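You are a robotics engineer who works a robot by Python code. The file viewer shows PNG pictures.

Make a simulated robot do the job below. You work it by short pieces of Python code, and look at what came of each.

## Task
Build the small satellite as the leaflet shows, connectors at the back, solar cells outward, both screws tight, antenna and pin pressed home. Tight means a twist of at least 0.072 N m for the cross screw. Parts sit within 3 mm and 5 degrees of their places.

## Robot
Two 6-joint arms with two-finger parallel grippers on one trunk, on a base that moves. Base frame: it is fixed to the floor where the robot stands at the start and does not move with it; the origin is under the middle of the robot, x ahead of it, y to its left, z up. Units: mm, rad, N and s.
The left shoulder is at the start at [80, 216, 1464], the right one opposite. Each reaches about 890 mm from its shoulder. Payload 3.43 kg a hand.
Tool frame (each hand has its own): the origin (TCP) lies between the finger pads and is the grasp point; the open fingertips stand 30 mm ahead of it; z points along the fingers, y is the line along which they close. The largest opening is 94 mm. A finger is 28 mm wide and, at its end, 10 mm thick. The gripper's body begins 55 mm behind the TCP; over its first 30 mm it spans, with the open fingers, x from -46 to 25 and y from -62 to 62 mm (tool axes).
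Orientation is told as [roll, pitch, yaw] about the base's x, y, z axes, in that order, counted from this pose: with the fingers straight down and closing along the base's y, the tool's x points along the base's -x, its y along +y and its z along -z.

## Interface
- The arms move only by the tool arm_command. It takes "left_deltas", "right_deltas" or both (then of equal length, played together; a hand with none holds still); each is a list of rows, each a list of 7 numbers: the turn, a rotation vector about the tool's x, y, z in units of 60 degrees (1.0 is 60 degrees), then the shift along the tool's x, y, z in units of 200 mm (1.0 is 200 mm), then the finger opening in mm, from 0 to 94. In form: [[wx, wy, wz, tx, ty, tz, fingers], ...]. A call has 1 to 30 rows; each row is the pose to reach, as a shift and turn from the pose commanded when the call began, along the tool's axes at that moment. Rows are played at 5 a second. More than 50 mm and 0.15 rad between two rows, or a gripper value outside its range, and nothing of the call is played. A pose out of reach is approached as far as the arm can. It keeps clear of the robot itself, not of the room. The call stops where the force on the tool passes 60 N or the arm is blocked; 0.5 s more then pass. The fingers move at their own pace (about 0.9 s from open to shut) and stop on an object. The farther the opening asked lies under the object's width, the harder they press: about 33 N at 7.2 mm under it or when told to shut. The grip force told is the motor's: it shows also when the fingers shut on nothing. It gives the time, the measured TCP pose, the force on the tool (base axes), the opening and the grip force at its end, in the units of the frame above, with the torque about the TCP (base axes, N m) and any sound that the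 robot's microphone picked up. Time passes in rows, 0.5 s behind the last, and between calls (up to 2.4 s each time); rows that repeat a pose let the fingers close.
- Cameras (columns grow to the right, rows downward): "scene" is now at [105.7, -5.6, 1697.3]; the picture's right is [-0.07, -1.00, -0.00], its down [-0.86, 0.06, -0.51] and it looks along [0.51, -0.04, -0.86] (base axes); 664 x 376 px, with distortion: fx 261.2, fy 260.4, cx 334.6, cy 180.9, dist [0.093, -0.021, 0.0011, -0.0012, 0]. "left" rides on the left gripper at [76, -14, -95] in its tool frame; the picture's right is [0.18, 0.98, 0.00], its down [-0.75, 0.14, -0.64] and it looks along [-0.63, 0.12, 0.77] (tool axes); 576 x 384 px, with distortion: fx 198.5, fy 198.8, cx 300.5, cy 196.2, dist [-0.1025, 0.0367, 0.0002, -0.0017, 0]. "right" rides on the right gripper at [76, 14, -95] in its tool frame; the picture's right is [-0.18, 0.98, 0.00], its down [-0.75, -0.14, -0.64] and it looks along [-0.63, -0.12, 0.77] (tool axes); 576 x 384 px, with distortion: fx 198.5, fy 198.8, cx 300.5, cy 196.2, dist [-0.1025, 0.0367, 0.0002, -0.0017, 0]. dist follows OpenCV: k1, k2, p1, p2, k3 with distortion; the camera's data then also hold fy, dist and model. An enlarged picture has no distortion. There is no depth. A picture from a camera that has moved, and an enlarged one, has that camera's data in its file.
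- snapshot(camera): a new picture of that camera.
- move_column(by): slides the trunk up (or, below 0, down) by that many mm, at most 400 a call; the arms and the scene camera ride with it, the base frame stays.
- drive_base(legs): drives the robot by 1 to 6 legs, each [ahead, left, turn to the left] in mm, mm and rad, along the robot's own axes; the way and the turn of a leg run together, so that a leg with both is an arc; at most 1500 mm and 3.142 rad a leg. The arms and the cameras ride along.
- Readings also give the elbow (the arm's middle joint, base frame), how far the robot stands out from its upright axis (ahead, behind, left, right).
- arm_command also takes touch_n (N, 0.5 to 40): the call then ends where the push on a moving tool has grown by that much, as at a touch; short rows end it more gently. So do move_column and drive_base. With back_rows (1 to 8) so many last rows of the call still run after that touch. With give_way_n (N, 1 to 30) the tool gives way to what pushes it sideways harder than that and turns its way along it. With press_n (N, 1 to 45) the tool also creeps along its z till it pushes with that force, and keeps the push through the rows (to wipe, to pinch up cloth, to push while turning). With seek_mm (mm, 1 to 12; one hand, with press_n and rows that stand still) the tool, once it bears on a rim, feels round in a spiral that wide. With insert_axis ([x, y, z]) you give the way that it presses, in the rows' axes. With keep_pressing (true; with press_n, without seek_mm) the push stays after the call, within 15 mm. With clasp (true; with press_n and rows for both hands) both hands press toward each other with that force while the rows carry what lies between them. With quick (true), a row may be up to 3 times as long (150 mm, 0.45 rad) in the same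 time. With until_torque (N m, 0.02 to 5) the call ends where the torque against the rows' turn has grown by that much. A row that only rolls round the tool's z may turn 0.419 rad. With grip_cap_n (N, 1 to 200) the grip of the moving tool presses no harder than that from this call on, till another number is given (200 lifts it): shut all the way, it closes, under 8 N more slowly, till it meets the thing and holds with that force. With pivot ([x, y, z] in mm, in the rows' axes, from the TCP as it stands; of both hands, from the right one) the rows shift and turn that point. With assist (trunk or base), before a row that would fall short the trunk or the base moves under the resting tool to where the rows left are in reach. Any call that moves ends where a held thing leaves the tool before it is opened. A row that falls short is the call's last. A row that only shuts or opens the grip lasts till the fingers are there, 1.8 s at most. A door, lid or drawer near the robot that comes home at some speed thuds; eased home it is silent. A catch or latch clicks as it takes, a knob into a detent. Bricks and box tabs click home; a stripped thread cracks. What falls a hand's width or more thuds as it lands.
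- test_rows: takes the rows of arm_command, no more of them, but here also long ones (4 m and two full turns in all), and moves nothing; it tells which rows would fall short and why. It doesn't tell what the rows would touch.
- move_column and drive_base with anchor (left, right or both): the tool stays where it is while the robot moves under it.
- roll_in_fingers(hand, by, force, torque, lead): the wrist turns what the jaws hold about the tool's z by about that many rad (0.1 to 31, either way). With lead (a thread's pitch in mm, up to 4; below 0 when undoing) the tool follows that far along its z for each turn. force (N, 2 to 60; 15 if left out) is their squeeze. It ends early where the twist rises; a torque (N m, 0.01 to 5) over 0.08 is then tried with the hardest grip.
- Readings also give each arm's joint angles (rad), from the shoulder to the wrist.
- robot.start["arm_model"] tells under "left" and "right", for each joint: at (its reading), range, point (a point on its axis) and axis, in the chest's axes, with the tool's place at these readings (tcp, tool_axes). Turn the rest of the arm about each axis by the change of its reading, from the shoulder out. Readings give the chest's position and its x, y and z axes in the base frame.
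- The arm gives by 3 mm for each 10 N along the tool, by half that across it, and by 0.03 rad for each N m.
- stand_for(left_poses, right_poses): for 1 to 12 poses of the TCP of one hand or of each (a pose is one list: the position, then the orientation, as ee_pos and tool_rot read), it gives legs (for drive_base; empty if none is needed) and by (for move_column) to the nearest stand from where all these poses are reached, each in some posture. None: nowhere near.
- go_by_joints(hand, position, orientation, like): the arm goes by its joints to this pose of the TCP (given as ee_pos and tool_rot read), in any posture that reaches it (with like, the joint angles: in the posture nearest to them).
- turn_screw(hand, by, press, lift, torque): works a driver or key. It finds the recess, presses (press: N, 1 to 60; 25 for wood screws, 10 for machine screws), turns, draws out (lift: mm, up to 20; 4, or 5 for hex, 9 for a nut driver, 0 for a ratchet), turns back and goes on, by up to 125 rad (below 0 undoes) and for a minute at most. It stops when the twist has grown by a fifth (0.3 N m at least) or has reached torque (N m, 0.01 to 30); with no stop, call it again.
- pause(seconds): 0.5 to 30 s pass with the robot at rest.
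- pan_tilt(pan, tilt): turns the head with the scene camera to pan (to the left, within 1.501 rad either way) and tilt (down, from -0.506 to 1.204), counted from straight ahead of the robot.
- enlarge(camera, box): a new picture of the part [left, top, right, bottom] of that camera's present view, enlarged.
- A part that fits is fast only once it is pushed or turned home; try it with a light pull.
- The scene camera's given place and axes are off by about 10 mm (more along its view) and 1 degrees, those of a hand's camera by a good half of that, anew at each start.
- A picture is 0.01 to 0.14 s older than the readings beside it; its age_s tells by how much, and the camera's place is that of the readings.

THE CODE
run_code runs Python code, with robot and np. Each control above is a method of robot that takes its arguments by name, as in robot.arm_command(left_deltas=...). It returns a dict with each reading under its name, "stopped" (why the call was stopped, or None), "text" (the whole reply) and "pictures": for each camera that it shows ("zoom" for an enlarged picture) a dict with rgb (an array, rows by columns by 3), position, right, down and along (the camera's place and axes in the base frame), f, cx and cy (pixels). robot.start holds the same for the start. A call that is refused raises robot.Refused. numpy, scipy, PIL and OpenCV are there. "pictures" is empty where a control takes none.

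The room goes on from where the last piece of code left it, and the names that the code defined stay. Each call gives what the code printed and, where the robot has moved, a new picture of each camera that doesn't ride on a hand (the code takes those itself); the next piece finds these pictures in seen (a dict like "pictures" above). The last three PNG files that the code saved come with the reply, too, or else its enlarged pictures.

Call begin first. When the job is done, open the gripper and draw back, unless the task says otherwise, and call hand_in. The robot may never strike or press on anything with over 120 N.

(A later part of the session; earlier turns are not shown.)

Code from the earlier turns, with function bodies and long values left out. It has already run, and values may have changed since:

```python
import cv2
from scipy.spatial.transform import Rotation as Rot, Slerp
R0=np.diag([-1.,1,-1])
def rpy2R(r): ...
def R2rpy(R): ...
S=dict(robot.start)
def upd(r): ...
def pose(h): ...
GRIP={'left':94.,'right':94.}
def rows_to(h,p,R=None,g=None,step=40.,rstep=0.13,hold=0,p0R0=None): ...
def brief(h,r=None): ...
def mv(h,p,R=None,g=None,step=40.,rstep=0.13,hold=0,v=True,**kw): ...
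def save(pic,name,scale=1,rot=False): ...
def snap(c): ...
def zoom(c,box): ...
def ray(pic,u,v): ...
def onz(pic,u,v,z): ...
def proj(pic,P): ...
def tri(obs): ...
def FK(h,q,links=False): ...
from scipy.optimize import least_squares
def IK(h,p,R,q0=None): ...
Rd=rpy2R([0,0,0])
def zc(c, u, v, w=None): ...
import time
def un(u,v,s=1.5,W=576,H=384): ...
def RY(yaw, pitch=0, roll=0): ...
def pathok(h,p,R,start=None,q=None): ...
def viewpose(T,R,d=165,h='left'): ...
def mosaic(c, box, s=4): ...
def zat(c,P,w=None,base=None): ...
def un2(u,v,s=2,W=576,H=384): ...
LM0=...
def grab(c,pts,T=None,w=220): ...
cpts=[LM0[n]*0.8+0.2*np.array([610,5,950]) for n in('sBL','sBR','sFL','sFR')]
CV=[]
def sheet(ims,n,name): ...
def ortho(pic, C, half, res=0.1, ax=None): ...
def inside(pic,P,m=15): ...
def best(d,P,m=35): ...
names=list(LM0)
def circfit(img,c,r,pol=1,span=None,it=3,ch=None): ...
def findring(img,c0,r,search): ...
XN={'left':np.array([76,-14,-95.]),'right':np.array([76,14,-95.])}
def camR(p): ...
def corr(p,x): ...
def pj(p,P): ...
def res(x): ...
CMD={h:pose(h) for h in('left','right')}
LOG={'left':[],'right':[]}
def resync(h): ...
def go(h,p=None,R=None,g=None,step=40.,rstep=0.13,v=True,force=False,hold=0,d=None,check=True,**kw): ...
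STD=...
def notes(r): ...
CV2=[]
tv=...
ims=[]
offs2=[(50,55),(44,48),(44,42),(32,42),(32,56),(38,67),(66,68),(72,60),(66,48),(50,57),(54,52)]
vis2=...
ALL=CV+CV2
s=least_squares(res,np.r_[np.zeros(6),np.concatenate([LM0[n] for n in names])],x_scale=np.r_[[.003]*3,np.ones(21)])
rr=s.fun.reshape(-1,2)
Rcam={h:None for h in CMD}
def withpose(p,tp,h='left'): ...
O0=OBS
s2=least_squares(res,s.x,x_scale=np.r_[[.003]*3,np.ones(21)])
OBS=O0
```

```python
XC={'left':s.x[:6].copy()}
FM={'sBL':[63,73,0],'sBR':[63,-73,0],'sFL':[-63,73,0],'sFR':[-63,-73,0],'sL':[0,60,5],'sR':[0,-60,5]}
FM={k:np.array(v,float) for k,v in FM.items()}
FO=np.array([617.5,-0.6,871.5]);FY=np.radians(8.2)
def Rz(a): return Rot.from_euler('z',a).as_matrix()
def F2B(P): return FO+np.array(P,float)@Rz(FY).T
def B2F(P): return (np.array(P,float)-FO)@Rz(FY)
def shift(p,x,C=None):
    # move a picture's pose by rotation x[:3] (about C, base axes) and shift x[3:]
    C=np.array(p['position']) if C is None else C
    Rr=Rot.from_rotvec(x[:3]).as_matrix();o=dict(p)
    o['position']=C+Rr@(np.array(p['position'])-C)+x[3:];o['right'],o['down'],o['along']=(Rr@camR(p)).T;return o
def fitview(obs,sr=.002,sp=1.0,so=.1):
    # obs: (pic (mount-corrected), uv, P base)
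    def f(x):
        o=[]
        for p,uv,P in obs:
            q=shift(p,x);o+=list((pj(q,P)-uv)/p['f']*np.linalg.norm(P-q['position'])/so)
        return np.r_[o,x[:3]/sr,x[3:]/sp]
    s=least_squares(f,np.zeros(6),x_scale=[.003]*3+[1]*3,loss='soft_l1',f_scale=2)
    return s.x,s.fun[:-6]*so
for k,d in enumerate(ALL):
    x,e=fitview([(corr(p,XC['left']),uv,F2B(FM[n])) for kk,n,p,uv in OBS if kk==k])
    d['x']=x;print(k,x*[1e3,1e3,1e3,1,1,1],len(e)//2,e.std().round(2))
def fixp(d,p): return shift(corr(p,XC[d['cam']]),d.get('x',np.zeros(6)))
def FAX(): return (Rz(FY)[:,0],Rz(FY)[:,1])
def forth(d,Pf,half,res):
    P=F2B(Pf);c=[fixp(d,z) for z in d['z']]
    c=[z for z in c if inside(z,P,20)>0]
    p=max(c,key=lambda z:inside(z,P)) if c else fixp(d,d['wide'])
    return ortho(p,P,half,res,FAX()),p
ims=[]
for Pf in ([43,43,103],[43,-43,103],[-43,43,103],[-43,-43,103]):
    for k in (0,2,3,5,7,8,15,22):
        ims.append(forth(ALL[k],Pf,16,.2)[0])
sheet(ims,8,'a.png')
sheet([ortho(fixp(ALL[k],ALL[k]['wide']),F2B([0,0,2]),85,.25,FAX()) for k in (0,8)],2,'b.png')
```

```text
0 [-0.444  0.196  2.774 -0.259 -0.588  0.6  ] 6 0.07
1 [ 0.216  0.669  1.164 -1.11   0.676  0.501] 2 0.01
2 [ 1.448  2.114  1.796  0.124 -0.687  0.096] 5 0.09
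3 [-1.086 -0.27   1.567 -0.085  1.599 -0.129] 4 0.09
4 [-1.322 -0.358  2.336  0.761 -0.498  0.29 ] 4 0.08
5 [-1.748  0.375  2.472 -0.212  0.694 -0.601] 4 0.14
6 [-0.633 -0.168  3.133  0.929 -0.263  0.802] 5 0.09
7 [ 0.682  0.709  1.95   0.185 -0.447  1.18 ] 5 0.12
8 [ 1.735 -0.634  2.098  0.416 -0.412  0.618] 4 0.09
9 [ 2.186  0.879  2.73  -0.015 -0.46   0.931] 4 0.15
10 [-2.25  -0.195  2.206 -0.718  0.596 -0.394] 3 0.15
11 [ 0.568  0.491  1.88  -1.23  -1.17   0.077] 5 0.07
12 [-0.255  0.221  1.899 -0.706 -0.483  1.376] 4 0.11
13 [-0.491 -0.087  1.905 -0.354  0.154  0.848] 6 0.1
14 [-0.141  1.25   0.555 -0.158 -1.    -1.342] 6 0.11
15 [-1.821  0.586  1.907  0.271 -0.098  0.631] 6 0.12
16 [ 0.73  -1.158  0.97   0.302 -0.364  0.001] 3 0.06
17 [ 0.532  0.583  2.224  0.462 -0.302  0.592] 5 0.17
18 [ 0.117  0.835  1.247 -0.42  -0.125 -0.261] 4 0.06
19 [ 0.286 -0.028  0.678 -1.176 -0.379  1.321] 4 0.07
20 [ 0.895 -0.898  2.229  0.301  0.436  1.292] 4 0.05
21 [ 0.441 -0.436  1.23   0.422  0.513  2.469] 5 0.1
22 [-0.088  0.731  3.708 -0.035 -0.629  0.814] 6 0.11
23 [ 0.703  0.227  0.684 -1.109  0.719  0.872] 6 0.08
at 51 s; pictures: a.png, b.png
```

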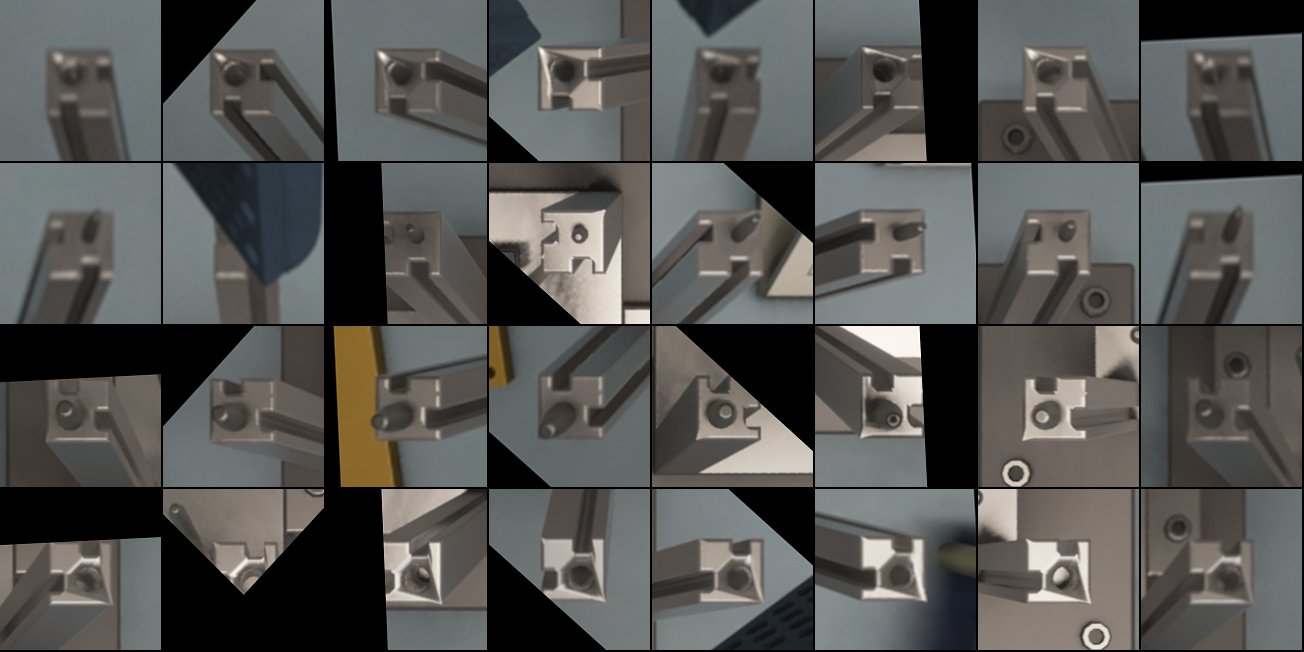

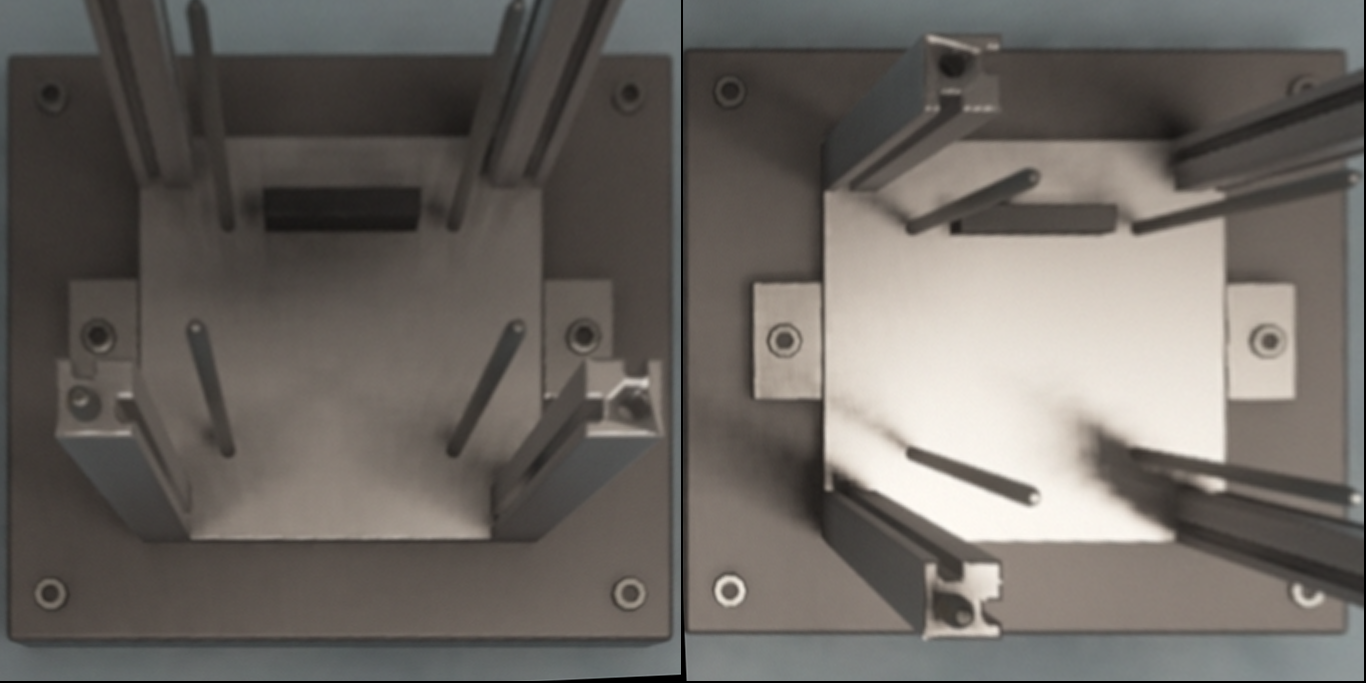

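```python
FY=np.radians(8.1)
def cam2tcp(p,h):
    # p: fully corrected picture -> TCP pose
    x=XC[h];Rn=camR(p)@Rot.from_rotvec(x[:3]).as_matrix().T
    pos=p['position']-Rn@x[3:];R=Rn@Rcam[h].T
    U,_,Vt=np.linalg.svd(R);R=U@Vt
    return pos-R@XN[h],R
for d in CV2:
    p,R=cam2tcp(fixp(d,d['base']),'left');print(d['cmd'][0],'true-cmd',p-d['cmd'][0],Rot.from_matrix(R@d['cmd'][1].T).as_rotvec()*1e3,'read-true',d['tcp'][0]-p)
def screws_in(d,nm=None,search=30,show=None):
    obs=[]
    for n in (nm or FM):
        C=F2B(FM[n]);c=[fixp(d,z) for z in d['z']]+([fixp(d,d['wide'])] if 'wide' in d else [])
        raw=d['z']+([d['wide']] if 'wide' in d else [])
        i=max(range(len(c)),key=lambda i:(min(inside(c[i],C),60)+c[i]['f']/40))
        if inside(c[i],C)<10: continue
        im=ortho(c[i],C,7,0.1);cc,sc_=findring(im,(70,70),21,search);cc,r,e=circfit(im,cc,21)
        ok=e<1.0 and abs(r-21.5)<2.5 and sc_>.1
        if show is not None:
            cv2.circle(im,(int(cc[0]*16),int(cc[1]*16)),int(r*16),(0,255,0) if ok else (255,0,0),1,cv2.LINE_AA,4);show.append(im)
        if ok: obs.append((corr(raw[i],XC[d['cam']]),pj(c[i],C+np.array([(70-cc[1])*.1,(70-cc[0])*.1,0])),C))
    return obs
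def locate(h,nm=None,show=None,T=True):
    d=grab(h,[F2B(FM[n]) for n in (nm or ['sBL','sBR','sFL','sFR'])],F2B([0,0,40]) if T else None)
    obs=screws_in(d,nm,show=show);d['x'],e=fitview(obs);d['err']=(len(obs),round(e.std(),2));d['obs']=obs
    return d
prev=None
for dd in ([0,0,0],[1,0,0],[1,0,0],[-1,0,0],[0,1,0],[0,-1,0],[0,-1,0],[0,0,-2],[0,0,2],[0,0,0],[0,0,0]):
    go('left',d=dd,v=False,hold=1);d=locate('left',T=False);p,R=cam2tcp(fixp(d,d['base']),'left')
    tip=p+R@[0,0,150]
    if prev is not None: print(dd,tip-prev,d['err'],S['left_ee_pos'],p)
    prev=tip
save(d['z'][0],'a.png',.3)
```

```text
[ 594.    2. 1065.] true-cmd [ 2.658 -0.334 -3.564] [2.969 2.074 0.419] read-true [ 0.442  0.734 -0.136]
[ 594.    2. 1090.] true-cmd [ 3.24   0.52  -3.062] [ 1.638  3.219 -0.466] read-true [-1.44   0.78   0.362]
[ 650.    2. 1115.] true-cmd [ 2.767 -0.482 -2.394] [2.163 2.224 0.271] read-true [-0.067 -0.518  0.794]
[ 660.   80. 1105.] true-cmd [ 4.632 -2.868 -5.223] [ 2.472  2.023 -0.573] read-true [-1.532  1.368  0.323]
[ 594.   80. 1060.] true-cmd [ 5.358 -3.506 -2.307] [3.685 3.253 0.543] read-true [-0.858  0.506 -0.493]
[ 540.   60. 1035.] true-cmd [ 4.099 -4.252 -1.569] [2.673 1.914 0.228] read-true [-0.299  0.652  1.869]
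[ 540.  -60. 1040.] true-cmd [ 0.53  -2.819 -2.066] [3.471 3.085 0.367] read-true [ 0.87   1.619 -0.034]
[ 594.  -80. 1060.] true-cmd [-0.159 -0.541 -1.697] [4.006 1.842 0.476] read-true [0.559 1.141 0.397]
[ 630.  -60. 1090.] true-cmd [ 2.517 -2.319 -3.433] [3.558 3.278 0.345] read-true [-0.717  0.819  0.533]
[ 600.    0. 1040.] true-cmd [ 2.474  0.297 -8.184] [2.187 4.338 0.224] read-true [0.826 0.303 0.084]
[ 594.    2. 1065.] true-cmd [ 1.142  0.359 -7.561] [ 2.606 -0.476 -0.156] read-true [0.358 1.041 0.361]
[1, 0, 0] [ 1.293 -1.113  1.763] (4, np.float64(0.04)) [595.9, 2.2, 1059.7] [ 597.219    1.422 1058.887]
[1, 0, 0] [ 0.698 -0.336  0.006] (4, np.float64(0.04)) [598.4, 1.8, 1059.4] [ 597.727    0.984 1058.893]
[-1, 0, 0] [-1.018 -0.964  1.599] (4, np.float64(0.03)) [596.7, 1.3, 1060.4] [ 596.935   -0.113 1060.492]
[0, 1, 0] [-0.636  1.376  0.887] (4, np.float64(0.05)) [595.6, 1.5, 1062.1] [ 596.288    1.383 1061.379]
[0, -1, 0] [ 1.588 -1.193 -0.448] (4, np.float64(0.04)) [598.2, 1.4, 1060.9] [ 597.733    0.35  1060.931]
[0, -1, 0] [-0.853 -1.164  0.299] (4, np.float64(0.03)) [596.9, 0.1, 1061.2] [ 597.014   -1.105 1061.229]
[0, 0, -2] [ 1.491 -0.285 -0.14 ] (4, np.float64(0.04)) [598.6, -0.8, 1060.9] [ 598.091   -1.215 1061.09 ]
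[0, 0, 2] [-0.771  0.092  0.621] (4, np.float64(0.03)) [597.4, -0.6, 1062.4] [ 597.729   -1.401 1061.71 ]
[0, 0, 0] [-0.025 -0.108 -0.105] (4, np.float64(0.02)) [597.4, -0.7, 1062.3] [ 597.766   -1.497 1061.605]
[0, 0, 0] [0.054 0.026 0.102] (4, np.float64(0.03)) [597.4, -0.7, 1062.4] [ 597.722   -1.472 1061.707]
at 57 s; pictures: scene, a.png
```

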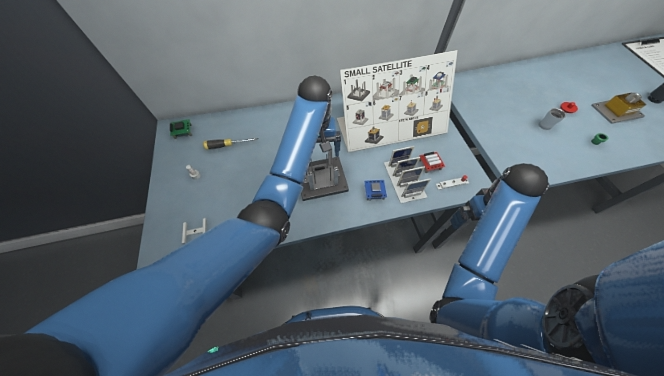

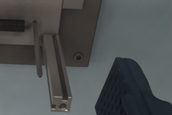

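```python
def truepose(h,**k):
    d=locate(h,T=False,**k);p,R=cam2tcp(fixp(d,d['base']),h);return p,R,d
def tp():
    global prev
    p,R,d=truepose('left');tip=p+R@[0,0,150];o=tip-prev;prev=tip;return o,Rot.from_matrix(R@R0.T).as_rotvec()*1e3,np.array(S['left_ee_pos'])-p,np.array(S['chest position'])
def raw(h,rows,**kw):
    r=upd(robot.arm_command(**{h+'_deltas':[[*(np.array(x[:3])/(np.pi/3)),*(np.array(x[3:6])/200),GRIP[h]] for x in rows]},**kw));notes(r);return r
for a in (0.1,0.1,0.2,-0.2,0.4,-0.4,0.7,-0.7):
    raw('left',[[0,0,0,0,a,0]]*2);print('y',a,*tp())
for a in (10,-10,5,-5):
    upd(robot.move_column(by=a));print('col',a,*tp())
for i in range(3):
    raw('left',[[0,0,0,0,0,0]]*2,press_n=2);print('press',*tp())
    if S['left_ee_pos'][2]<1040: break
save(d['z'][0],'a.png',.3)
```

```text
y 0.1 [0.169 1.029 0.743] [ 2.229  2.294 -1.278] [-1.058  0.815 -0.152] [   0.6    0.1 1463.1]
y 0.1 [-0.757  0.087 -0.397] [ 1.955  3.197 -1.698] [-0.937  0.587  0.346] [   0.6    0.1 1463.1]
y 0.2 [-0.012 -0.243 -1.091] [ 3.308  2.902 -1.316] [-0.68   0.633  0.438] [   0.6    0.1 1463.1]
y -0.2 [0.008 0.093 0.007] [ 3.389  3.144 -1.248] [-0.625  0.652  0.43 ] [   0.6    0.1 1463.1]
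y 0.4 [ 0.029 -0.027 -0.051] [ 3.433  3.472 -1.229] [-0.703  0.586  0.482] [   0.6    0.1 1463.1]
y -0.4 [-0.048  0.015  0.016] [ 3.486  3.321 -1.235] [-0.633  0.68   0.465] [   0.6    0.1 1463.1]
y 0.7 [ 0.193 -0.001  0.46 ] [ 3.03   2.913 -1.197] [-0.364  1.613  0.605] [   0.6    0.1 1463.1]
y -0.7 [ 0.202 -1.08  -0.129] [ 2.67   1.816 -1.13 ] [0.498 0.539 0.034] [   0.6    0.1 1463.1]
col 10 [ 0.28  -0.238 10.085] [ 3.609  2.113 -1.137] [-0.426  0.918  0.25 ] [  -0.     0.2 1472.9]
col -10 [ 0.385  0.363 -9.913] [ 3.972  1.515 -1.244] [-0.421  0.51   0.463] [   1.1    0.7 1464.7]
col 5 [-0.469  0.075  4.858] [ 2.433  3.051 -1.332] [-1.383  0.204  0.605] [   1.    -1.2 1466.9]
col -5 [ 0.291 -0.214 -4.267] [ 2.719  2.545 -1.27 ] [ 0.502  1.161 -0.228] [  -0.5   -0.3 1463.2]
press [ 0.291 -0.123 -2.366] [ 3.442  3.35  -0.993] [-1.009  0.492 -0.162] [  -0.7   -0.3 1463.2]
press [-0.563  0.048 -1.678] [ 2.607  2.856 -1.478] [-0.672  0.518  0.316] [  -0.8   -0.2 1463.2]
press [-0.623  0.047 -1.384] [ 4.587  2.323 -0.996] [ 0.031  0.668 -0.099] [  -0.8   -0.2 1463.2]
at 66 s; pictures: scene, a.png
```

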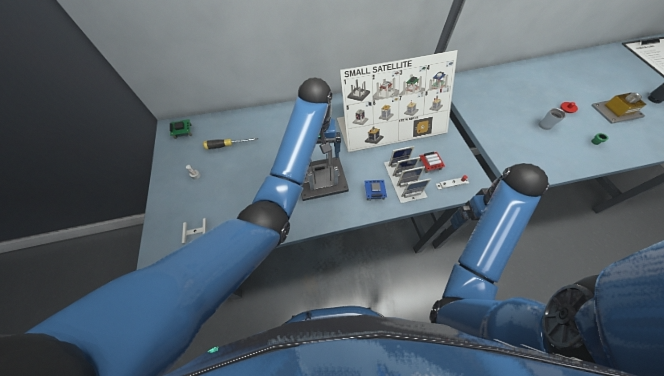

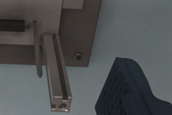

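```python
def go(h,p=None,R=None,g=None,step=40.,rstep=0.13,v=True,force=False,hold=0,d=None,check=True,cur=None,**kw):
    # moves from the measured pose (or from cur, a better estimate of it)
    p0,Rc=pose(h) if cur is None else cur
    if R is None: R=Rc
    if p is None: p=p0
    p=np.array(p,float)
    if d is not None: p=p+np.array(d,float)
    if check:
        e,q=pathok(h,p,R)
        if e>2 and not force: raise RuntimeError(f'path not ok {e} {q}')
    if g is not None: GRIP[h]=g
    rows=rows_to(h,p,R,g,step,rstep,hold,(p0,Rc))
    if len(rows)>30:
        w=Rot.from_matrix(Rc.T@R).as_rotvec()
        r=go(h,(p0+p)/2,Rc@Rot.from_rotvec(w/2).as_matrix(),g,step,rstep,False,force,**kw)
        if r['stopped']:
            brief(h);return r
        return go(h,p,R,g,step,rstep,v,force,hold,**kw)
    r=upd(robot.arm_command(**{h+'_deltas':rows},**kw));notes(r)
    if v or r['stopped']: brief(h)
    return r
go('left',[600,0,1075],Rd);go('left',[620,350,1075],Rd)
for p in ([480,-440,1010],[560,-400,1050],[590,-250,1050],[594,-2,1060]): 
    print(pathok('right',p,Rd));go('right',p,Rd)
T=F2B([0,0,25])
viewsR=[(0,0,0),(0,-20,0),(-45,0,0),(-90,0,0),(-90,0,20),(-135,0,0),(-60,-15,0),(45,0,0),(90,0,0),(90,-15,0),(45,-20,15),(0,-10,-15),(0,0,20)]
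st=pose('right');q=S['right_joint angles']
for v in viewsR:
    R=RY(*v);p=viewpose(T,R,h='right')
    e,q=pathok('right',p,R,st,q); st=(p,R)
    print(v,p.round(),e,q)
save(snap('right'),'a.png',1,True)
```

```text
left p [ 600.4    0.1 1074.4] rpy [ 0.003  0.002 -0.002] F [-0.1, -0.2, -0.8] T [-0.01, 0.0, 0.01] w 93.7 gf 0.1 stop None t 66.8
left p [ 619.5  351.5 1075.2] rpy [-0.007 -0.006  0.006] F [0.5, 0.5, 0.6] T [0.0, 0.0, 0.01] w 93.7 gf 0.0 stop None t 69.1
(0, array([ 0.509,  0.325,  0.   ,  1.625, -0.   , -1.95 , -0.509]))
right p [ 479.1 -439.6 1008.8] rpy [-0.002  0.    -0.001] F [0.6, -0.8, -0.2] T [-0.01, -0.01, 0.01] w 94.0 gf 0.1 stop None t 70.5
(0, array([ 0.366,  0.508,  0.   ,  1.466, -0.   , -1.973, -0.366]))
right p [ 561.3 -398.  1046.5] rpy [-0.002 -0.001 -0.001] F [-0.2, -0.4, -0.5] T [0.0, -0.05, -0.02] w 94.0 gf 0.1 stop None t 71.7
(0, array([ 0.067,  0.5  ,  0.   ,  1.478, -0.   , -1.978, -0.067]))
right p [ 589.8 -249.5 1054.3] rpy [ 0.003 -0.002  0.001] F [0.6, -0.5, -0.5] T [-0.05, 0.01, 0.03] w 94.0 gf 0.2 stop None t 73.1
(0, array([-0.393,  0.639,  0.   ,  1.27 , -0.   , -1.909,  0.393]))
right p [ 594.4   -1.5 1057.5] rpy [ 0.003 -0.002  0.001] F [0.3, -0.5, 0.6] T [0.03, 0.02, 0.0] w 94.0 gf 0.0 stop None t 75.1
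(0, 0, 0) [ 602.    2. 1062.] 0 [-0.395  0.667  0.     1.225  0.    -1.892  0.395]
(0, -20, 0) [ 546.    2. 1046.] 0 [-0.502  0.327  0.     1.7   -0.167 -1.716  0.452]
(-45, 0, 0) [ 608.   13. 1062.] 0 [-0.407  0.7    0.     1.164  0.    -1.864  1.192]
(-90, 0, 0) [ 620.   15. 1062.] 0 [-0.403  0.742  0.     1.086  0.    -1.828  1.974]
(-90, 0, 20) [ 564.   15. 1053.] 0 [-0.507  0.39   0.     1.624 -0.168 -1.704  2.03 ]
(-135, 0, 0) [ 631.    9. 1062.] 0 [-0.385  0.768  0.     1.039  0.    -1.806  2.741]
(-60, -15, 0) [ 591.   51. 1052.] 0 [-0.572  0.695  0.     1.121 -0.27  -1.819  1.553]
(45, 0, 0) [ 604.  -10. 1062.] 0 [-0.373  0.659  0.     1.238  0.    -1.897 -0.412]
(90, 0, 0) [ 614.  -17. 1062.] 0 [-0.355  0.683  0.     1.196  0.    -1.878 -1.215]
(90, -15, 0) [ 614.  -59. 1052.] 0 [-0.191  0.591  0.     1.305  0.267 -1.836 -1.302]
(45, -20, 15) [ 596.  -78. 1042.] 0 [-0.102  0.472  0.     1.436  0.432 -1.785 -0.61 ]
(0, -10, -15) [ 574.   45. 1050.] 0 [-0.597  0.626  0.     1.23  -0.326 -1.848  0.529]
(0, 0, 20) [ 602.  -54. 1053.] 0 [-0.172  0.544  0.     1.373  0.357 -1.837  0.281]
at 75 s; pictures: scene, a.png
```

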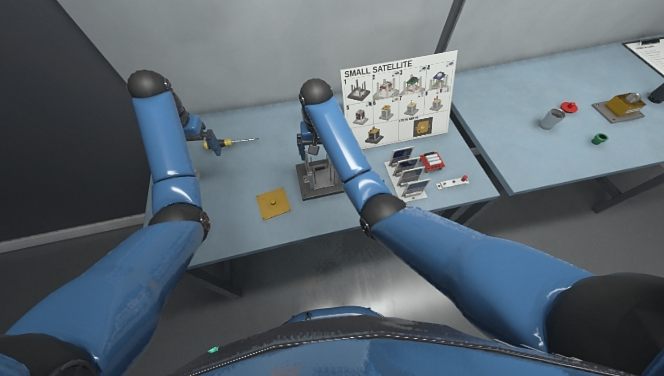

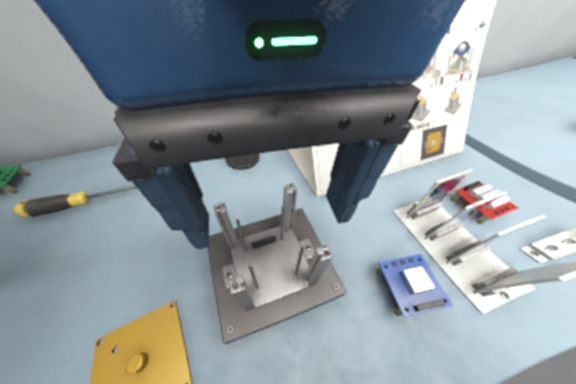

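```python
CR=[]
cp=[F2B(FM[n]) for n in ['sBL','sBR','sFL','sFR']]
for v in viewsR:
    R=RY(*v);p=viewpose(T,R,h='right')
    go('right',p,R,v=False,hold=1)
    CR.append(grab('right',cp,F2B([0,0,40]),240))
for p in [(650,2,1105),(650,-80,1100),(594,-80,1060),(540,-60,1035),(540,60,1040),(630,60,1085),(600,0,1035)]:
    try: go('right',p,Rd,v=False,hold=1)
    except RuntimeError as e: print(p,e);continue
    CR.append(grab('right',cp,F2B([0,0,40]),240))
ims=[]
for n in names:
    for d in CR:
        p=best(d,F2B(FM[n]),25)
        ims.append(ortho(p,F2B(FM[n]),13,0.4) if p is not None else np.zeros((66,66,3),np.uint8))
sheet(ims,len(CR),'a.png')
```

```text
at 109 s; pictures: scene, a.png
```

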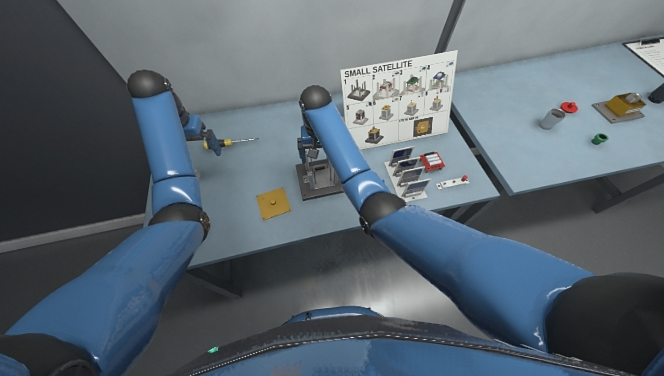

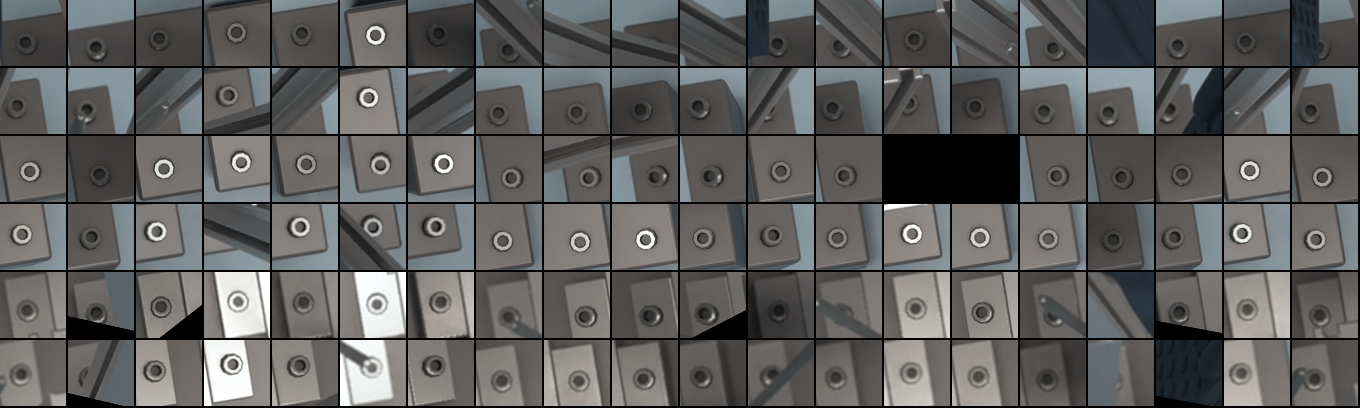

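```python
Rcam['right']=Rot.from_matrix([d['tcp'][1].T@camR(d['base']) for d in CR]).mean().as_matrix()
print(Rcam['right'].T, np.mean([d['tcp'][1].T@(d['base']['position']-d['tcp'][0]) for d in CR],0))
XN={'left':np.array([75.8,-14.3,-94.5]),'right':np.array([75.8,14.3,-94.5])}
def meanpose(ps): return np.mean([p for p,R in ps],0),Rot.from_matrix([R for p,R in ps]).mean().as_matrix()
def pic2tcp(p,h):
    R=camR(p)@Rcam[h].T;U,_,Vt=np.linalg.svd(R);R=U@Vt;return p['position']-R@XN[h],R
OBR=[]
for k,d in enumerate(CR):
    for n in names:
        C=F2B(FM[n]);p=best(d,C,40)
        if p is None: continue
        im=ortho(p,C,12,0.1);c,sc_=findring(im,(120,120),21,85);c,r,e=circfit(im,c,21)
        if e<1 and abs(r-21.3)<2 and sc_>.1: OBR.append((k,n,p,pj(p,C+np.array([(120-c[1])*.1,(120-c[0])*.1,0]))))
print(len(OBR))
VIEWS=ALL+CR;OB=[o for o in OBS]+[(k+len(ALL),n,p,uv) for k,n,p,uv in OBR]
for d in VIEWS: d['prior']=meanpose([d['tcp'],pic2tcp(d['base'],d['cam'])])
from scipy.sparse import lil_matrix
def campose(tp_,h,xc):
    Rc=tp_[1]@Rcam[h];return tp_[0]+tp_[1]@XN[h]+Rc@xc[3:],Rc@Rot.from_rotvec(xc[:3]).as_matrix()
def ba(x,OB):
    xc={'left':x[:6],'right':x[6:12]};fo=x[12:15];Rf=Rot.from_euler('z',x[15]).as_matrix();a,b,c,e=x[16:20]
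    M={'sBL':[a,b,0],'sBR':[a,-b,0],'sFL':[-a,b,0],'sFR':[-a,-b,0],'sL':[0,c,e],'sR':[0,-c,e]}
    V=x[20:].reshape(-1,6);cp_=[]
    for d,v in zip(VIEWS,V):
        cp_.append(campose((d['prior'][0]+v[3:],Rot.from_rotvec(v[:3]).as_matrix()@d['prior'][1]),d['cam'],xc[d['cam']]))
    o=[]
    for k,n,p,uv in OB:
        Q=(fo+Rf@M[n]-cp_[k][0])@cp_[k][1];o+=[(Q[0]/Q[2]*p['f']+p['cx']-uv[0])/p['f']*Q[2]/.1,(Q[1]/Q[2]*p['f']+p['cy']-uv[1])/p['f']*Q[2]/.1]
    return np.r_[o,(V/np.array([.0012]*3+[.6]*3)).ravel()]
x=np.r_[XC['left'],np.zeros(6),FO,FY,63,73,60,5,np.zeros(6*len(VIEWS))]
xs=np.r_[([.003]*3+[1]*3)*2,1,1,1,.003,1,1,1,1,([.003]*3+[1]*3)*len(VIEWS)]
t=time.time()
sb=least_squares(ba,x,args=(OB,),x_scale=xs,loss='soft_l1',f_scale=2,max_nfev=40)
e=np.hypot(*sb.fun[:2*len(OB)].reshape(-1,2).T);OB=[o for o,ee in zip(OB,e) if ee<4];print(len(e),len(OB))
sb=least_squares(ba,sb.x,args=(OB,),x_scale=xs,max_nfev=20)
sd=np.sqrt(np.diag(np.linalg.inv(sb.jac.T@sb.jac)))
m=np.array([1e3]*3+[1]*3)
print(time.time()-t,sb.x[:6]*m,sd[:6]*m,sb.x[6:12]*m,sd[6:12]*m,sb.x[12:20],sd[12:20],sb.fun[:2*len(OB)].std(),(sb.x[20:].reshape(-1,6)*m).std(0),sep='\n')
```

```text
[[-0.184  0.983 -0.   ]
 [-0.754 -0.141 -0.642]
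 [-0.631 -0.118  0.767]] [ 76.272  14.169 -95.842]
85
195 195
40.890382289886475
[ 7.434 -6.893 -7.967  7.143  4.912 -4.312]
[0.599 1.282 1.264 0.299 0.474 0.693]
[ -5.054 -10.684  10.794  -0.919   2.509  -4.916]
[0.619 1.37  1.209 0.324 0.479 0.689]
[616.927  -0.271 872.296   0.144  62.803  72.822  59.901   5.205]
[0.131 0.13  0.548 0.002 0.131 0.151 0.125 0.045]
0.7968338368836221
[0.502 0.469 0.658 0.54  0.407 0.486]
at 109 s; pictures: none, as the robot has not moved
```

```python
XC={'left':sb.x[:6].copy(),'right':sb.x[6:12].copy()};FO=sb.x[12:15].copy();FY=sb.x[15]
FM={'sBL':[62.85,72.85,0],'sBR':[62.85,-72.85,0],'sFL':[-62.85,72.85,0],'sFR':[-62.85,-72.85,0],'sL':[0,59.9,5.2],'sR':[0,-59.9,5.2]}
FM={k:np.array(v,float) for k,v in FM.items()}
for d,v in zip(VIEWS,sb.x[20:].reshape(-1,6)): d['tp']=(d['prior'][0]+v[3:],Rot.from_rotvec(v[:3]).as_matrix()@d['prior'][1])
def fixp(d,p,tp_=None):
    o=dict(p);o['position'],Rc=campose(d['tp'] if tp_ is None else tp_,d['cam'],XC[d['cam']]);o['right'],o['down'],o['along']=Rc.T;return o
def look(h,pts=(),T=None,w=220,zw=None):
    b=snap(h);d={'cam':h,'tcp':pose(h),'base':b,'z':[]}
    d['prior']=d['tp']=meanpose([d['tcp'],pic2tcp(b,h)])
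    bb=fixp(d,b)
    if T is not None: d['wide']=zat(h,T,w,bb)
    for P in pts: d['z'].append(zat(h,P,zw,bb))
    return d
def pics(d): return [fixp(d,z) for z in d['z']+([d['wide']] if 'wide' in d else [])]
def bestp(d,P):
    c=pics(d);c=[z for z in c if inside(z,P,0)>0]
    if not c: return fixp(d,d['base'])
    return max(c,key=lambda z:min(inside(z,P),60)+z['f']/40)
def orthod(d,C,half,res,ax=None):
    out=None
    for p in [fixp(d,d['base'])]+sorted(pics(d),key=lambda z:z['f']):
        im=ortho(p,C,half,res,ax);q=dict(p);q['rgb']=np.zeros(p['rgb'].shape[:2],np.uint8);q['rgb'][4:-4,4:-4]=255
        m=ortho(q,C,half,res,ax)>250
        if out is None: out=im
        else: out[m]=im[m]
    return out
def grid(im,C,half,res,step=10,org=None):
    # tick marks every step mm, measured from the picture's centre
    im=np.ascontiguousarray(im.copy());hx,hy=(half,half) if np.isscalar(half) else half
    for a in np.arange(-(hx//step)*step,hx+.01,step):
        for b in np.arange(-(hy//step)*step,hy+.01,step):
            i,j=int(round((hx-a)/res)),int(round((hy-b)/res))
            cv2.drawMarker(im,(j,i),(0,255,0) if (a or b) else (255,0,255),cv2.MARKER_CROSS,5 if (a or b) else 11,1)
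    return im
go('right',[594,-100,1060],Rd,v=False)
RB=np.array([660,-420,872.])
VR=[]
for v in [(0,0,0),(-60,0,0),(60,0,0)]:
    R=RY(*v);p=viewpose(RB,R,150,'right');print(p,pathok('right',p,R))
    if v==(0,0,0): go('right',[600,-400,1050],Rd,v=False)
    go('right',p,R);VR.append(look('right',[RB],RB,200,120))
sheet([orthod(d,RB,90,.3) for d in VR[:2]],2,'a.png');save(VR[0]['wide'],'b.png',2,True)
```

```text
[ 644. -417. 1022.] (0, array([ 0.344,  0.774,  0.   ,  0.904,  0.   , -1.678, -0.343]))
right p [ 642.7 -416.  1023.8] rpy [-0.003  0.001  0.005] F [0.0, 0.8, -0.2] T [-0.02, 0.01, 0.01] w 94.0 gf 0.1 stop None t 113.4
[ 654.598 -404.644 1022.   ] (0, array([ 0.318,  0.796,  0.   ,  0.859, -0.   , -1.656,  0.729]))
right p [ 654.  -403.9 1019.4] rpy [ 0.003  0.005 -1.05 ] F [0.0, -0.6, 0.6] T [0.0, 0.01, -0.03] w 94.0 gf 0.0 stop None t 115.7
[ 649.402 -432.356 1022.   ] (0, array([ 0.366,  0.816,  0.   ,  0.827,  0.   , -1.642, -1.413]))
right p [ 649.  -430.7 1022.6] rpy [-0.007  0.     1.048] F [0.5, 0.1, 0.4] T [-0.02, -0.01, -0.03] w 94.0 gf 0.1 stop None t 119.6
at 120 s; pictures: scene, a.png, b.png
```

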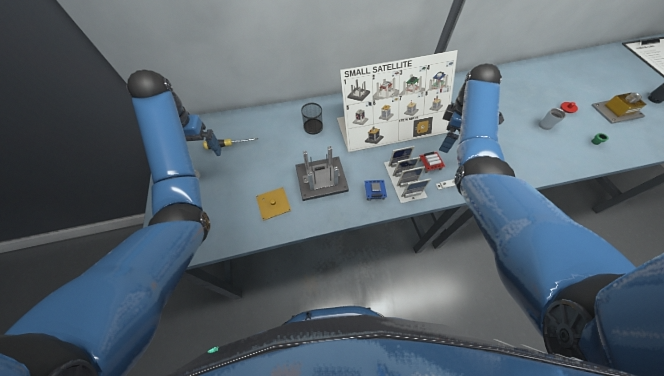

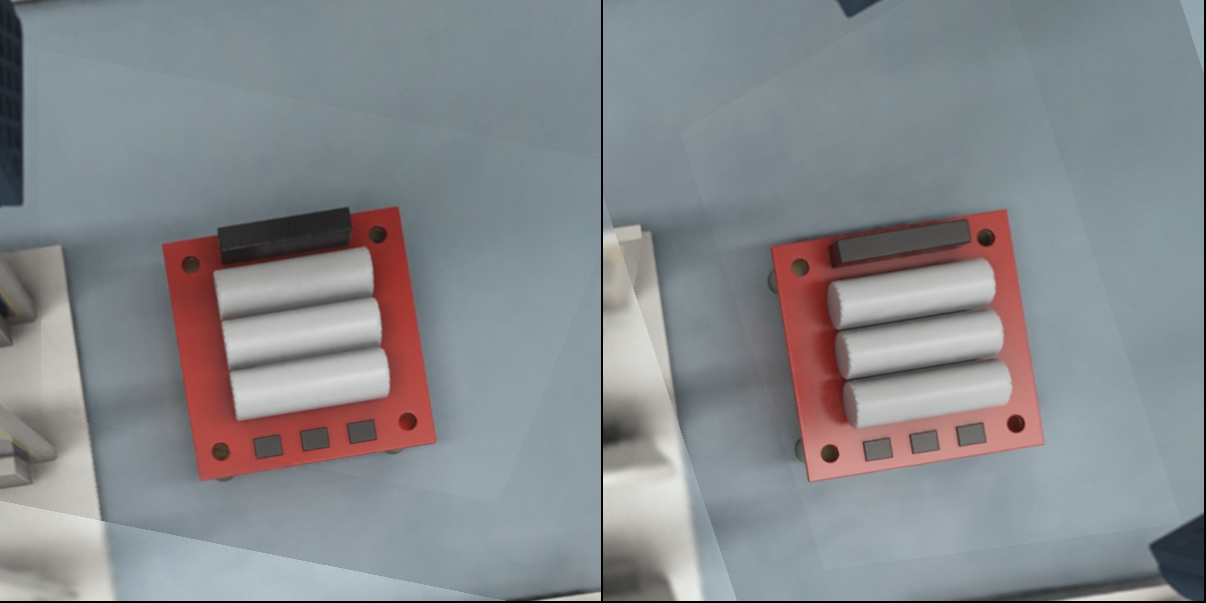

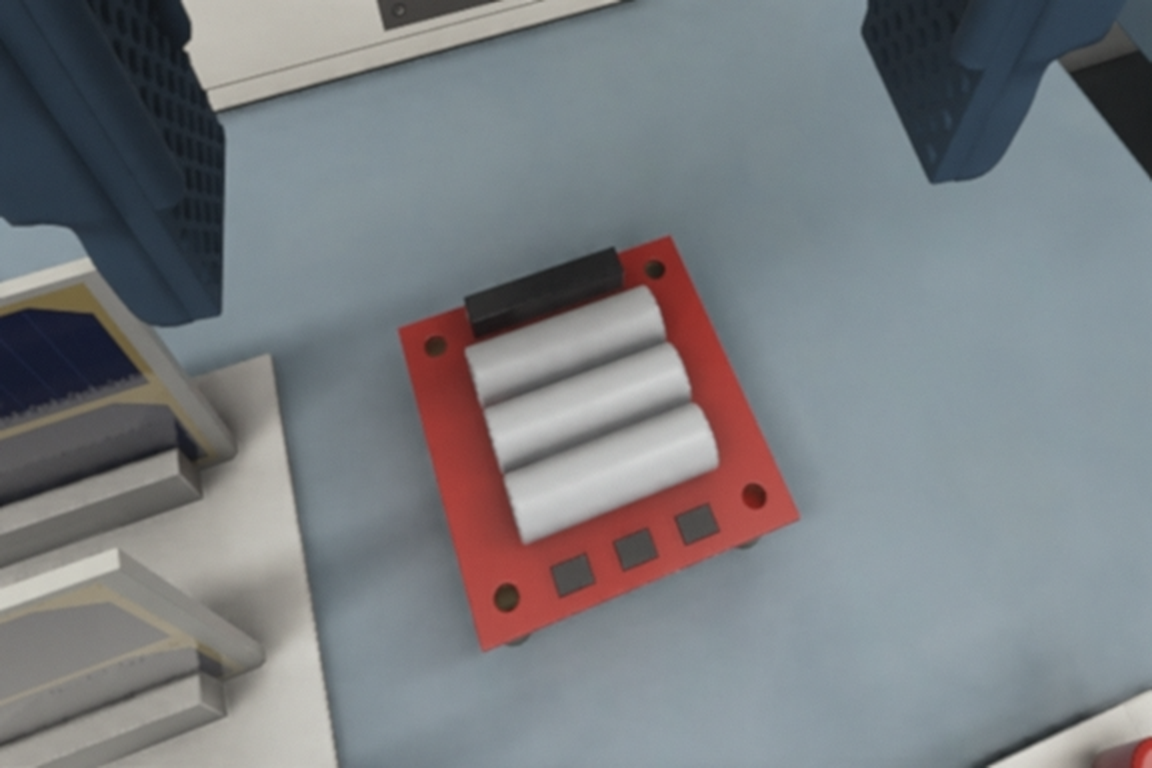

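```python
def circ3(d,C,r,search=3.,pol=1,ax=None,show=None,ch=None,p=None,find=True):
    p=bestp(d,C) if p is None else p;half=r*1.8+search;res=r/22;half=round(half/res)*res
    a,b=(np.array([1.,0,0]),np.array([0,1.,0])) if ax is None else ax
    im=ortho(p,C,half,res,ax);m=half/res
    g=im if ch is None else np.repeat(np.clip(im.astype(float)@np.array(ch),0,255)[...,None],3,2)
    if find: c,sc_=findring(g if pol>=0 else 255-g,(m,m),22,search/res)
    else: c=(m,m)
    c,rr,e=circfit(g,c,22,pol)
    P=np.array(C)+(m-c[1])*res*a+(m-c[0])*res*b
    if show is not None:
        im=im.copy();cv2.circle(im,(int(c[0]*16),int(c[1]*16)),int(rr*16),(0,255,0),1,cv2.LINE_AA,4);show.append(cv2.resize(im,(120,120),interpolation=cv2.INTER_AREA))
    return dict(p=p,uv=proj(p,P)[0],P=P,r=rr*res,e=e*res)
def tric(ds,C,r,search=3.,**k):
    o=[circ3(d,C,r,search,**k) for d in ds]
    P,e=tri([(x['p'],*x['uv']) for x in o]);return P,e,np.round([x['r'] for x in o],2)
def px2(C,half,res,u,v,ax=None):
    a,b=(np.array([1.,0,0]),np.array([0,1.,0])) if ax is None else ax
    hx,hy=(half,half) if np.isscalar(half) else half
    return np.array(C)+(hx-v*res)*a+(hy-u*res)*b
sh=[];H=[]
for uv in [(191,265),(377,234),(221,451),(407,421)]:
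    P,e,r=tric(VR,px2(RB,90,.3,*uv),2.5,show=sh,ch=[1,0,0]);print(P,e,r);H.append(P)
sheet(sh,6,'a.png')
def sq(H):
    # H: BL,BR,FL,FR -> centre, yaw, side
    H=np.array(H);c=H.mean(0);a=(H[0]+H[1]-H[2]-H[3])/2;b=(H[0]+H[2]-H[1]-H[3])/2
    return c,np.degrees(np.arctan2(a[1]-b[0],a[0]+b[1])),np.linalg.norm(a),np.linalg.norm(b)
print(sq(H));RBc,RBy=sq(H)[:2]
save(VR[2]['wide'],'b.png',1.5,True)
```

```text
[ 668.54  -387.586  877.065] [0.19, 0.48, 0.49] [2.68 2.72 2.61]
[ 677.433 -442.455  876.833] [0.14, 0.42, 0.55] [2.62 2.63 2.63]
[ 613.675 -396.403  876.845] [0.14, 0.63, 0.55] [2.64 2.61 2.66]
[ 622.538 -451.368  876.567] [0.09, 0.58, 0.61] [2.72 2.67 2.73]
(array([ 645.547, -419.453,  876.827]), np.float64(9.179437834087107), np.float64(55.59183913271526), np.float64(55.63050999183015))
at 120 s; pictures: a.png, b.png
```

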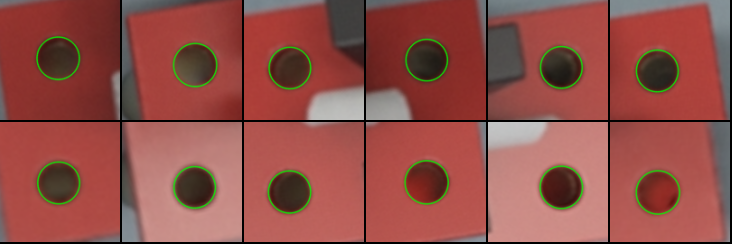

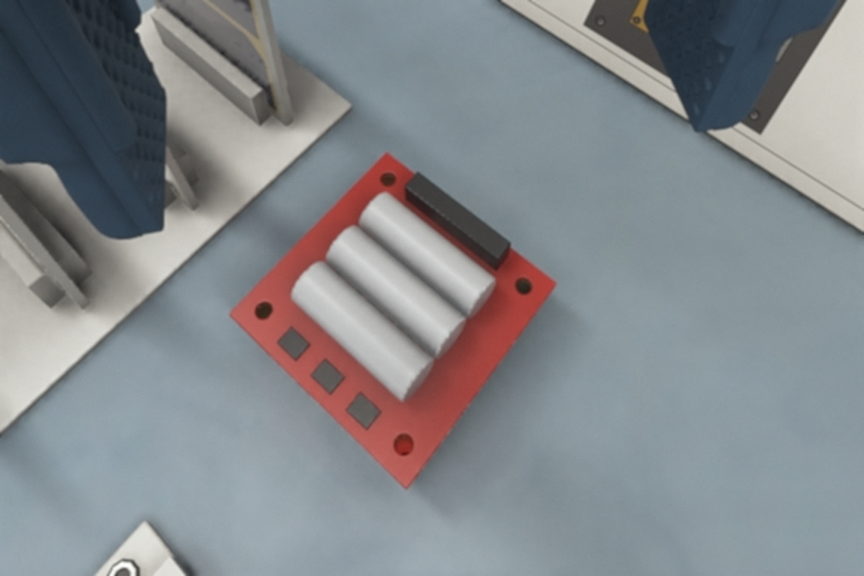

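```python
def col(by,**k):
    r=upd(robot.move_column(by=by,**k));notes(r);print('chest',S['chest position'],'L',S['left_ee_pos'],'R',S['right_ee_pos'],r['stopped']);return r
go('left',[630,290,1085],Rd)
RBc=RBc.copy();RBc[2]=875.6
Rg=RY(RBy)
go('right',[RBc[0],RBc[1],1050],Rg,g=88)
col(-100)
d=look('right',[RBc],RBc,220,130)
def board_holes(d,c,yaw,sh=None,ch=None,search=3,which=(0,1,2,3)):
    H=[]
    for i,(a,b) in enumerate([(28,28),(28,-28),(-28,28),(-28,-28)]):
        if i not in which: continue
        o=circ3(d,c+Rz(np.radians(yaw))@[a,b,0],2.6,search,show=sh,ch=ch);H.append(o['P'])
    return H
sh=[];H=board_holes(d,RBc,RBy,sh,[1,0,0]);print(sq(H),d['tp'][0],np.degrees(R2rpy(d['tp'][1])))
sheet(sh,4,'a.png');save(d['wide'],'b.png',2,True)
```

```text
left p [ 628.5  288.4 1088.3] rpy [-0.002  0.004 -0.001] F [-0.5, -0.1, -0.4] T [0.0, -0.01, 0.01] w 93.7 gf 0.0 stop None t 120.6
right p [ 646.1 -419.8 1052.3] rpy [0.    0.006 0.159] F [-0.2, -0.1, 0.1] T [-0.01, 0.02, -0.01] w 88.3 gf 0.0 stop None t 122.4
chest [1.0, -0.1, 1363.4] L [627.8, 290.5, 988.0] R [646.0, -420.2, 952.4] None
(array([ 645.811, -419.041,  875.6  ]), np.float64(9.056896122876445), np.float64(55.79281063436715), np.float64(55.840252619316594)) [ 645.234 -420.275  952.927] [0.167 0.297 9.207]
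at 124 s; pictures: scene, a.png, b.png
```

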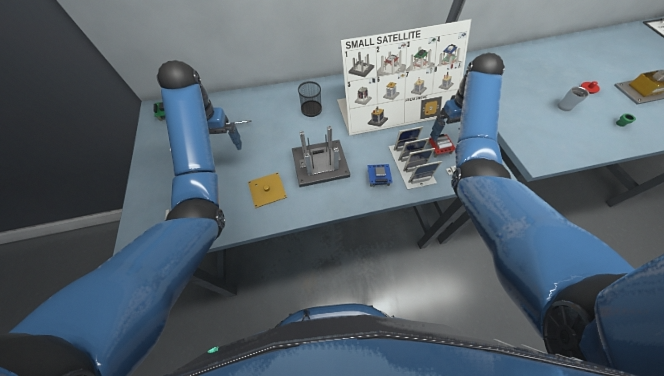

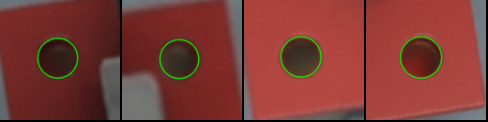

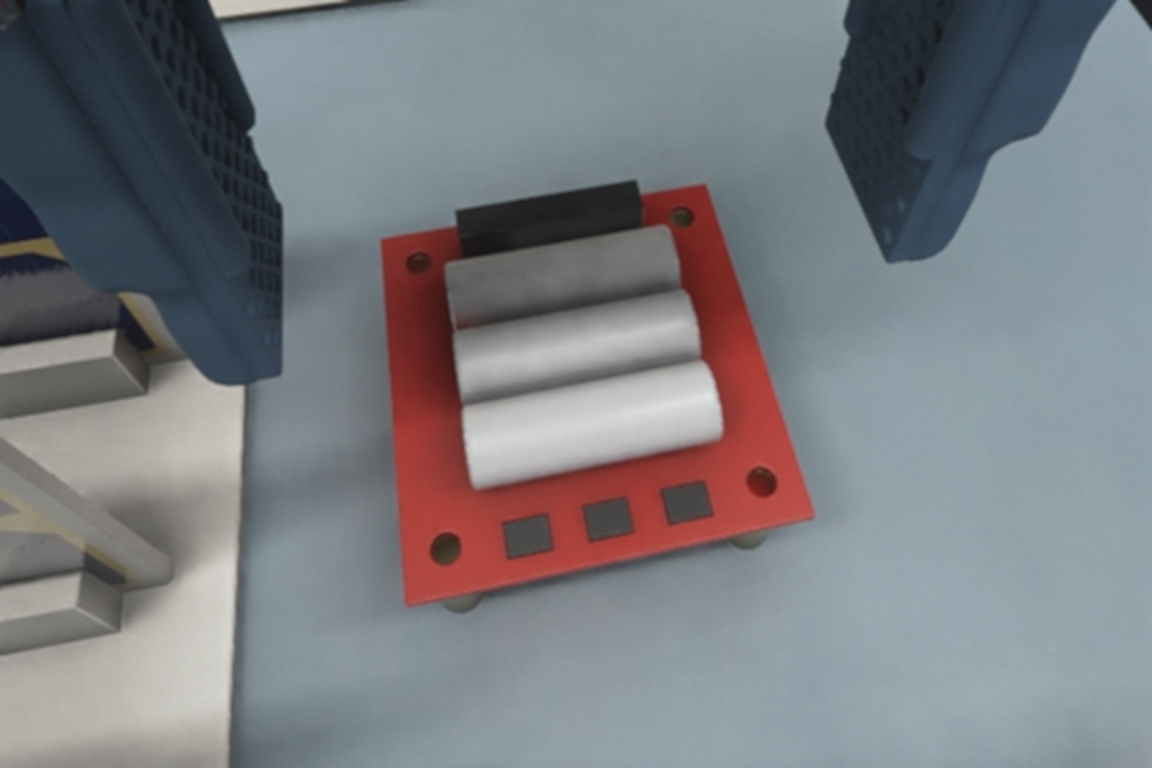

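```python
def toolpic(h,p): return fixp({'cam':h},p,(np.zeros(3),np.eye(3)))
w=S['right_grip_width'];ims=[]
for sgn in (1,-1):
    b=toolpic('right',snap('right'));C=np.array([0,sgn*w/2,5.]);z=toolpic('right',zat('right',C,170,b))
    im=ortho(z,C,(40,25),.1,(np.array([0,0,-1.]),np.array([1.,0,0])))
    im=np.clip((im/255.)**.55*300,0,255).astype(np.uint8)
    ims.append(grid(im,C,(40,25),.1,5))
sheet(ims,2,'a.png')
```

```text
at 124 s; pictures: a.png
```

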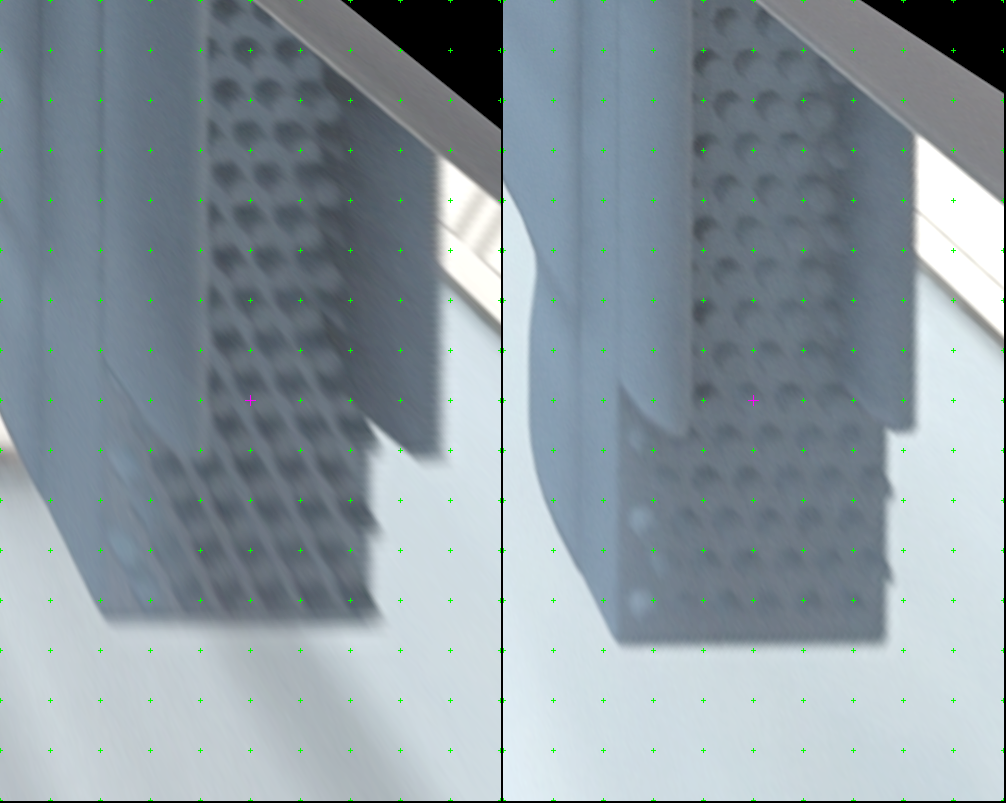

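```python
def grip(h,g,n=1,**k):
    GRIP[h]=g;r=raw(h,[[0]*6]*n,**k);brief(h);return r
ims=[]
for g in (12,0):
    grip('left',g,2)
    b=toolpic('left',snap('left'));z=zat('left',np.array([0,0,10.]),130,b)
    ims.append(np.clip((z['rgb'][::-1,::-1]/255.)**.55*290,0,255).astype(np.uint8))
sheet(ims,2,'a.png')
zs=zat('scene',pose('left')[0],80);save(zs,'b.png',1.3)
grip('left',94)
```

```text
left p [627.9 288.8 986.3] rpy [-0.002  0.004 -0.001] F [0.3, 0.4, -0.5] T [0.01, 0.01, 0.01] w 12.7 gf 0.1 stop None t 125.5
left p [628.  289.4 986.8] rpy [-0.002  0.004 -0.001] F [-0.7, 0.3, 0.0] T [-0.01, 0.01, 0.01] w 0.0 gf 26.1 stop None t 126.5
left p [627.  288.4 986.9] rpy [-0.002  0.006 -0.001] F [-0.2, -0.3, 0.1] T [0.03, -0.05, -0.03] w 93.9 gf 0.1 stop None t 127.7
at 128 s; pictures: scene, a.png, b.png
```

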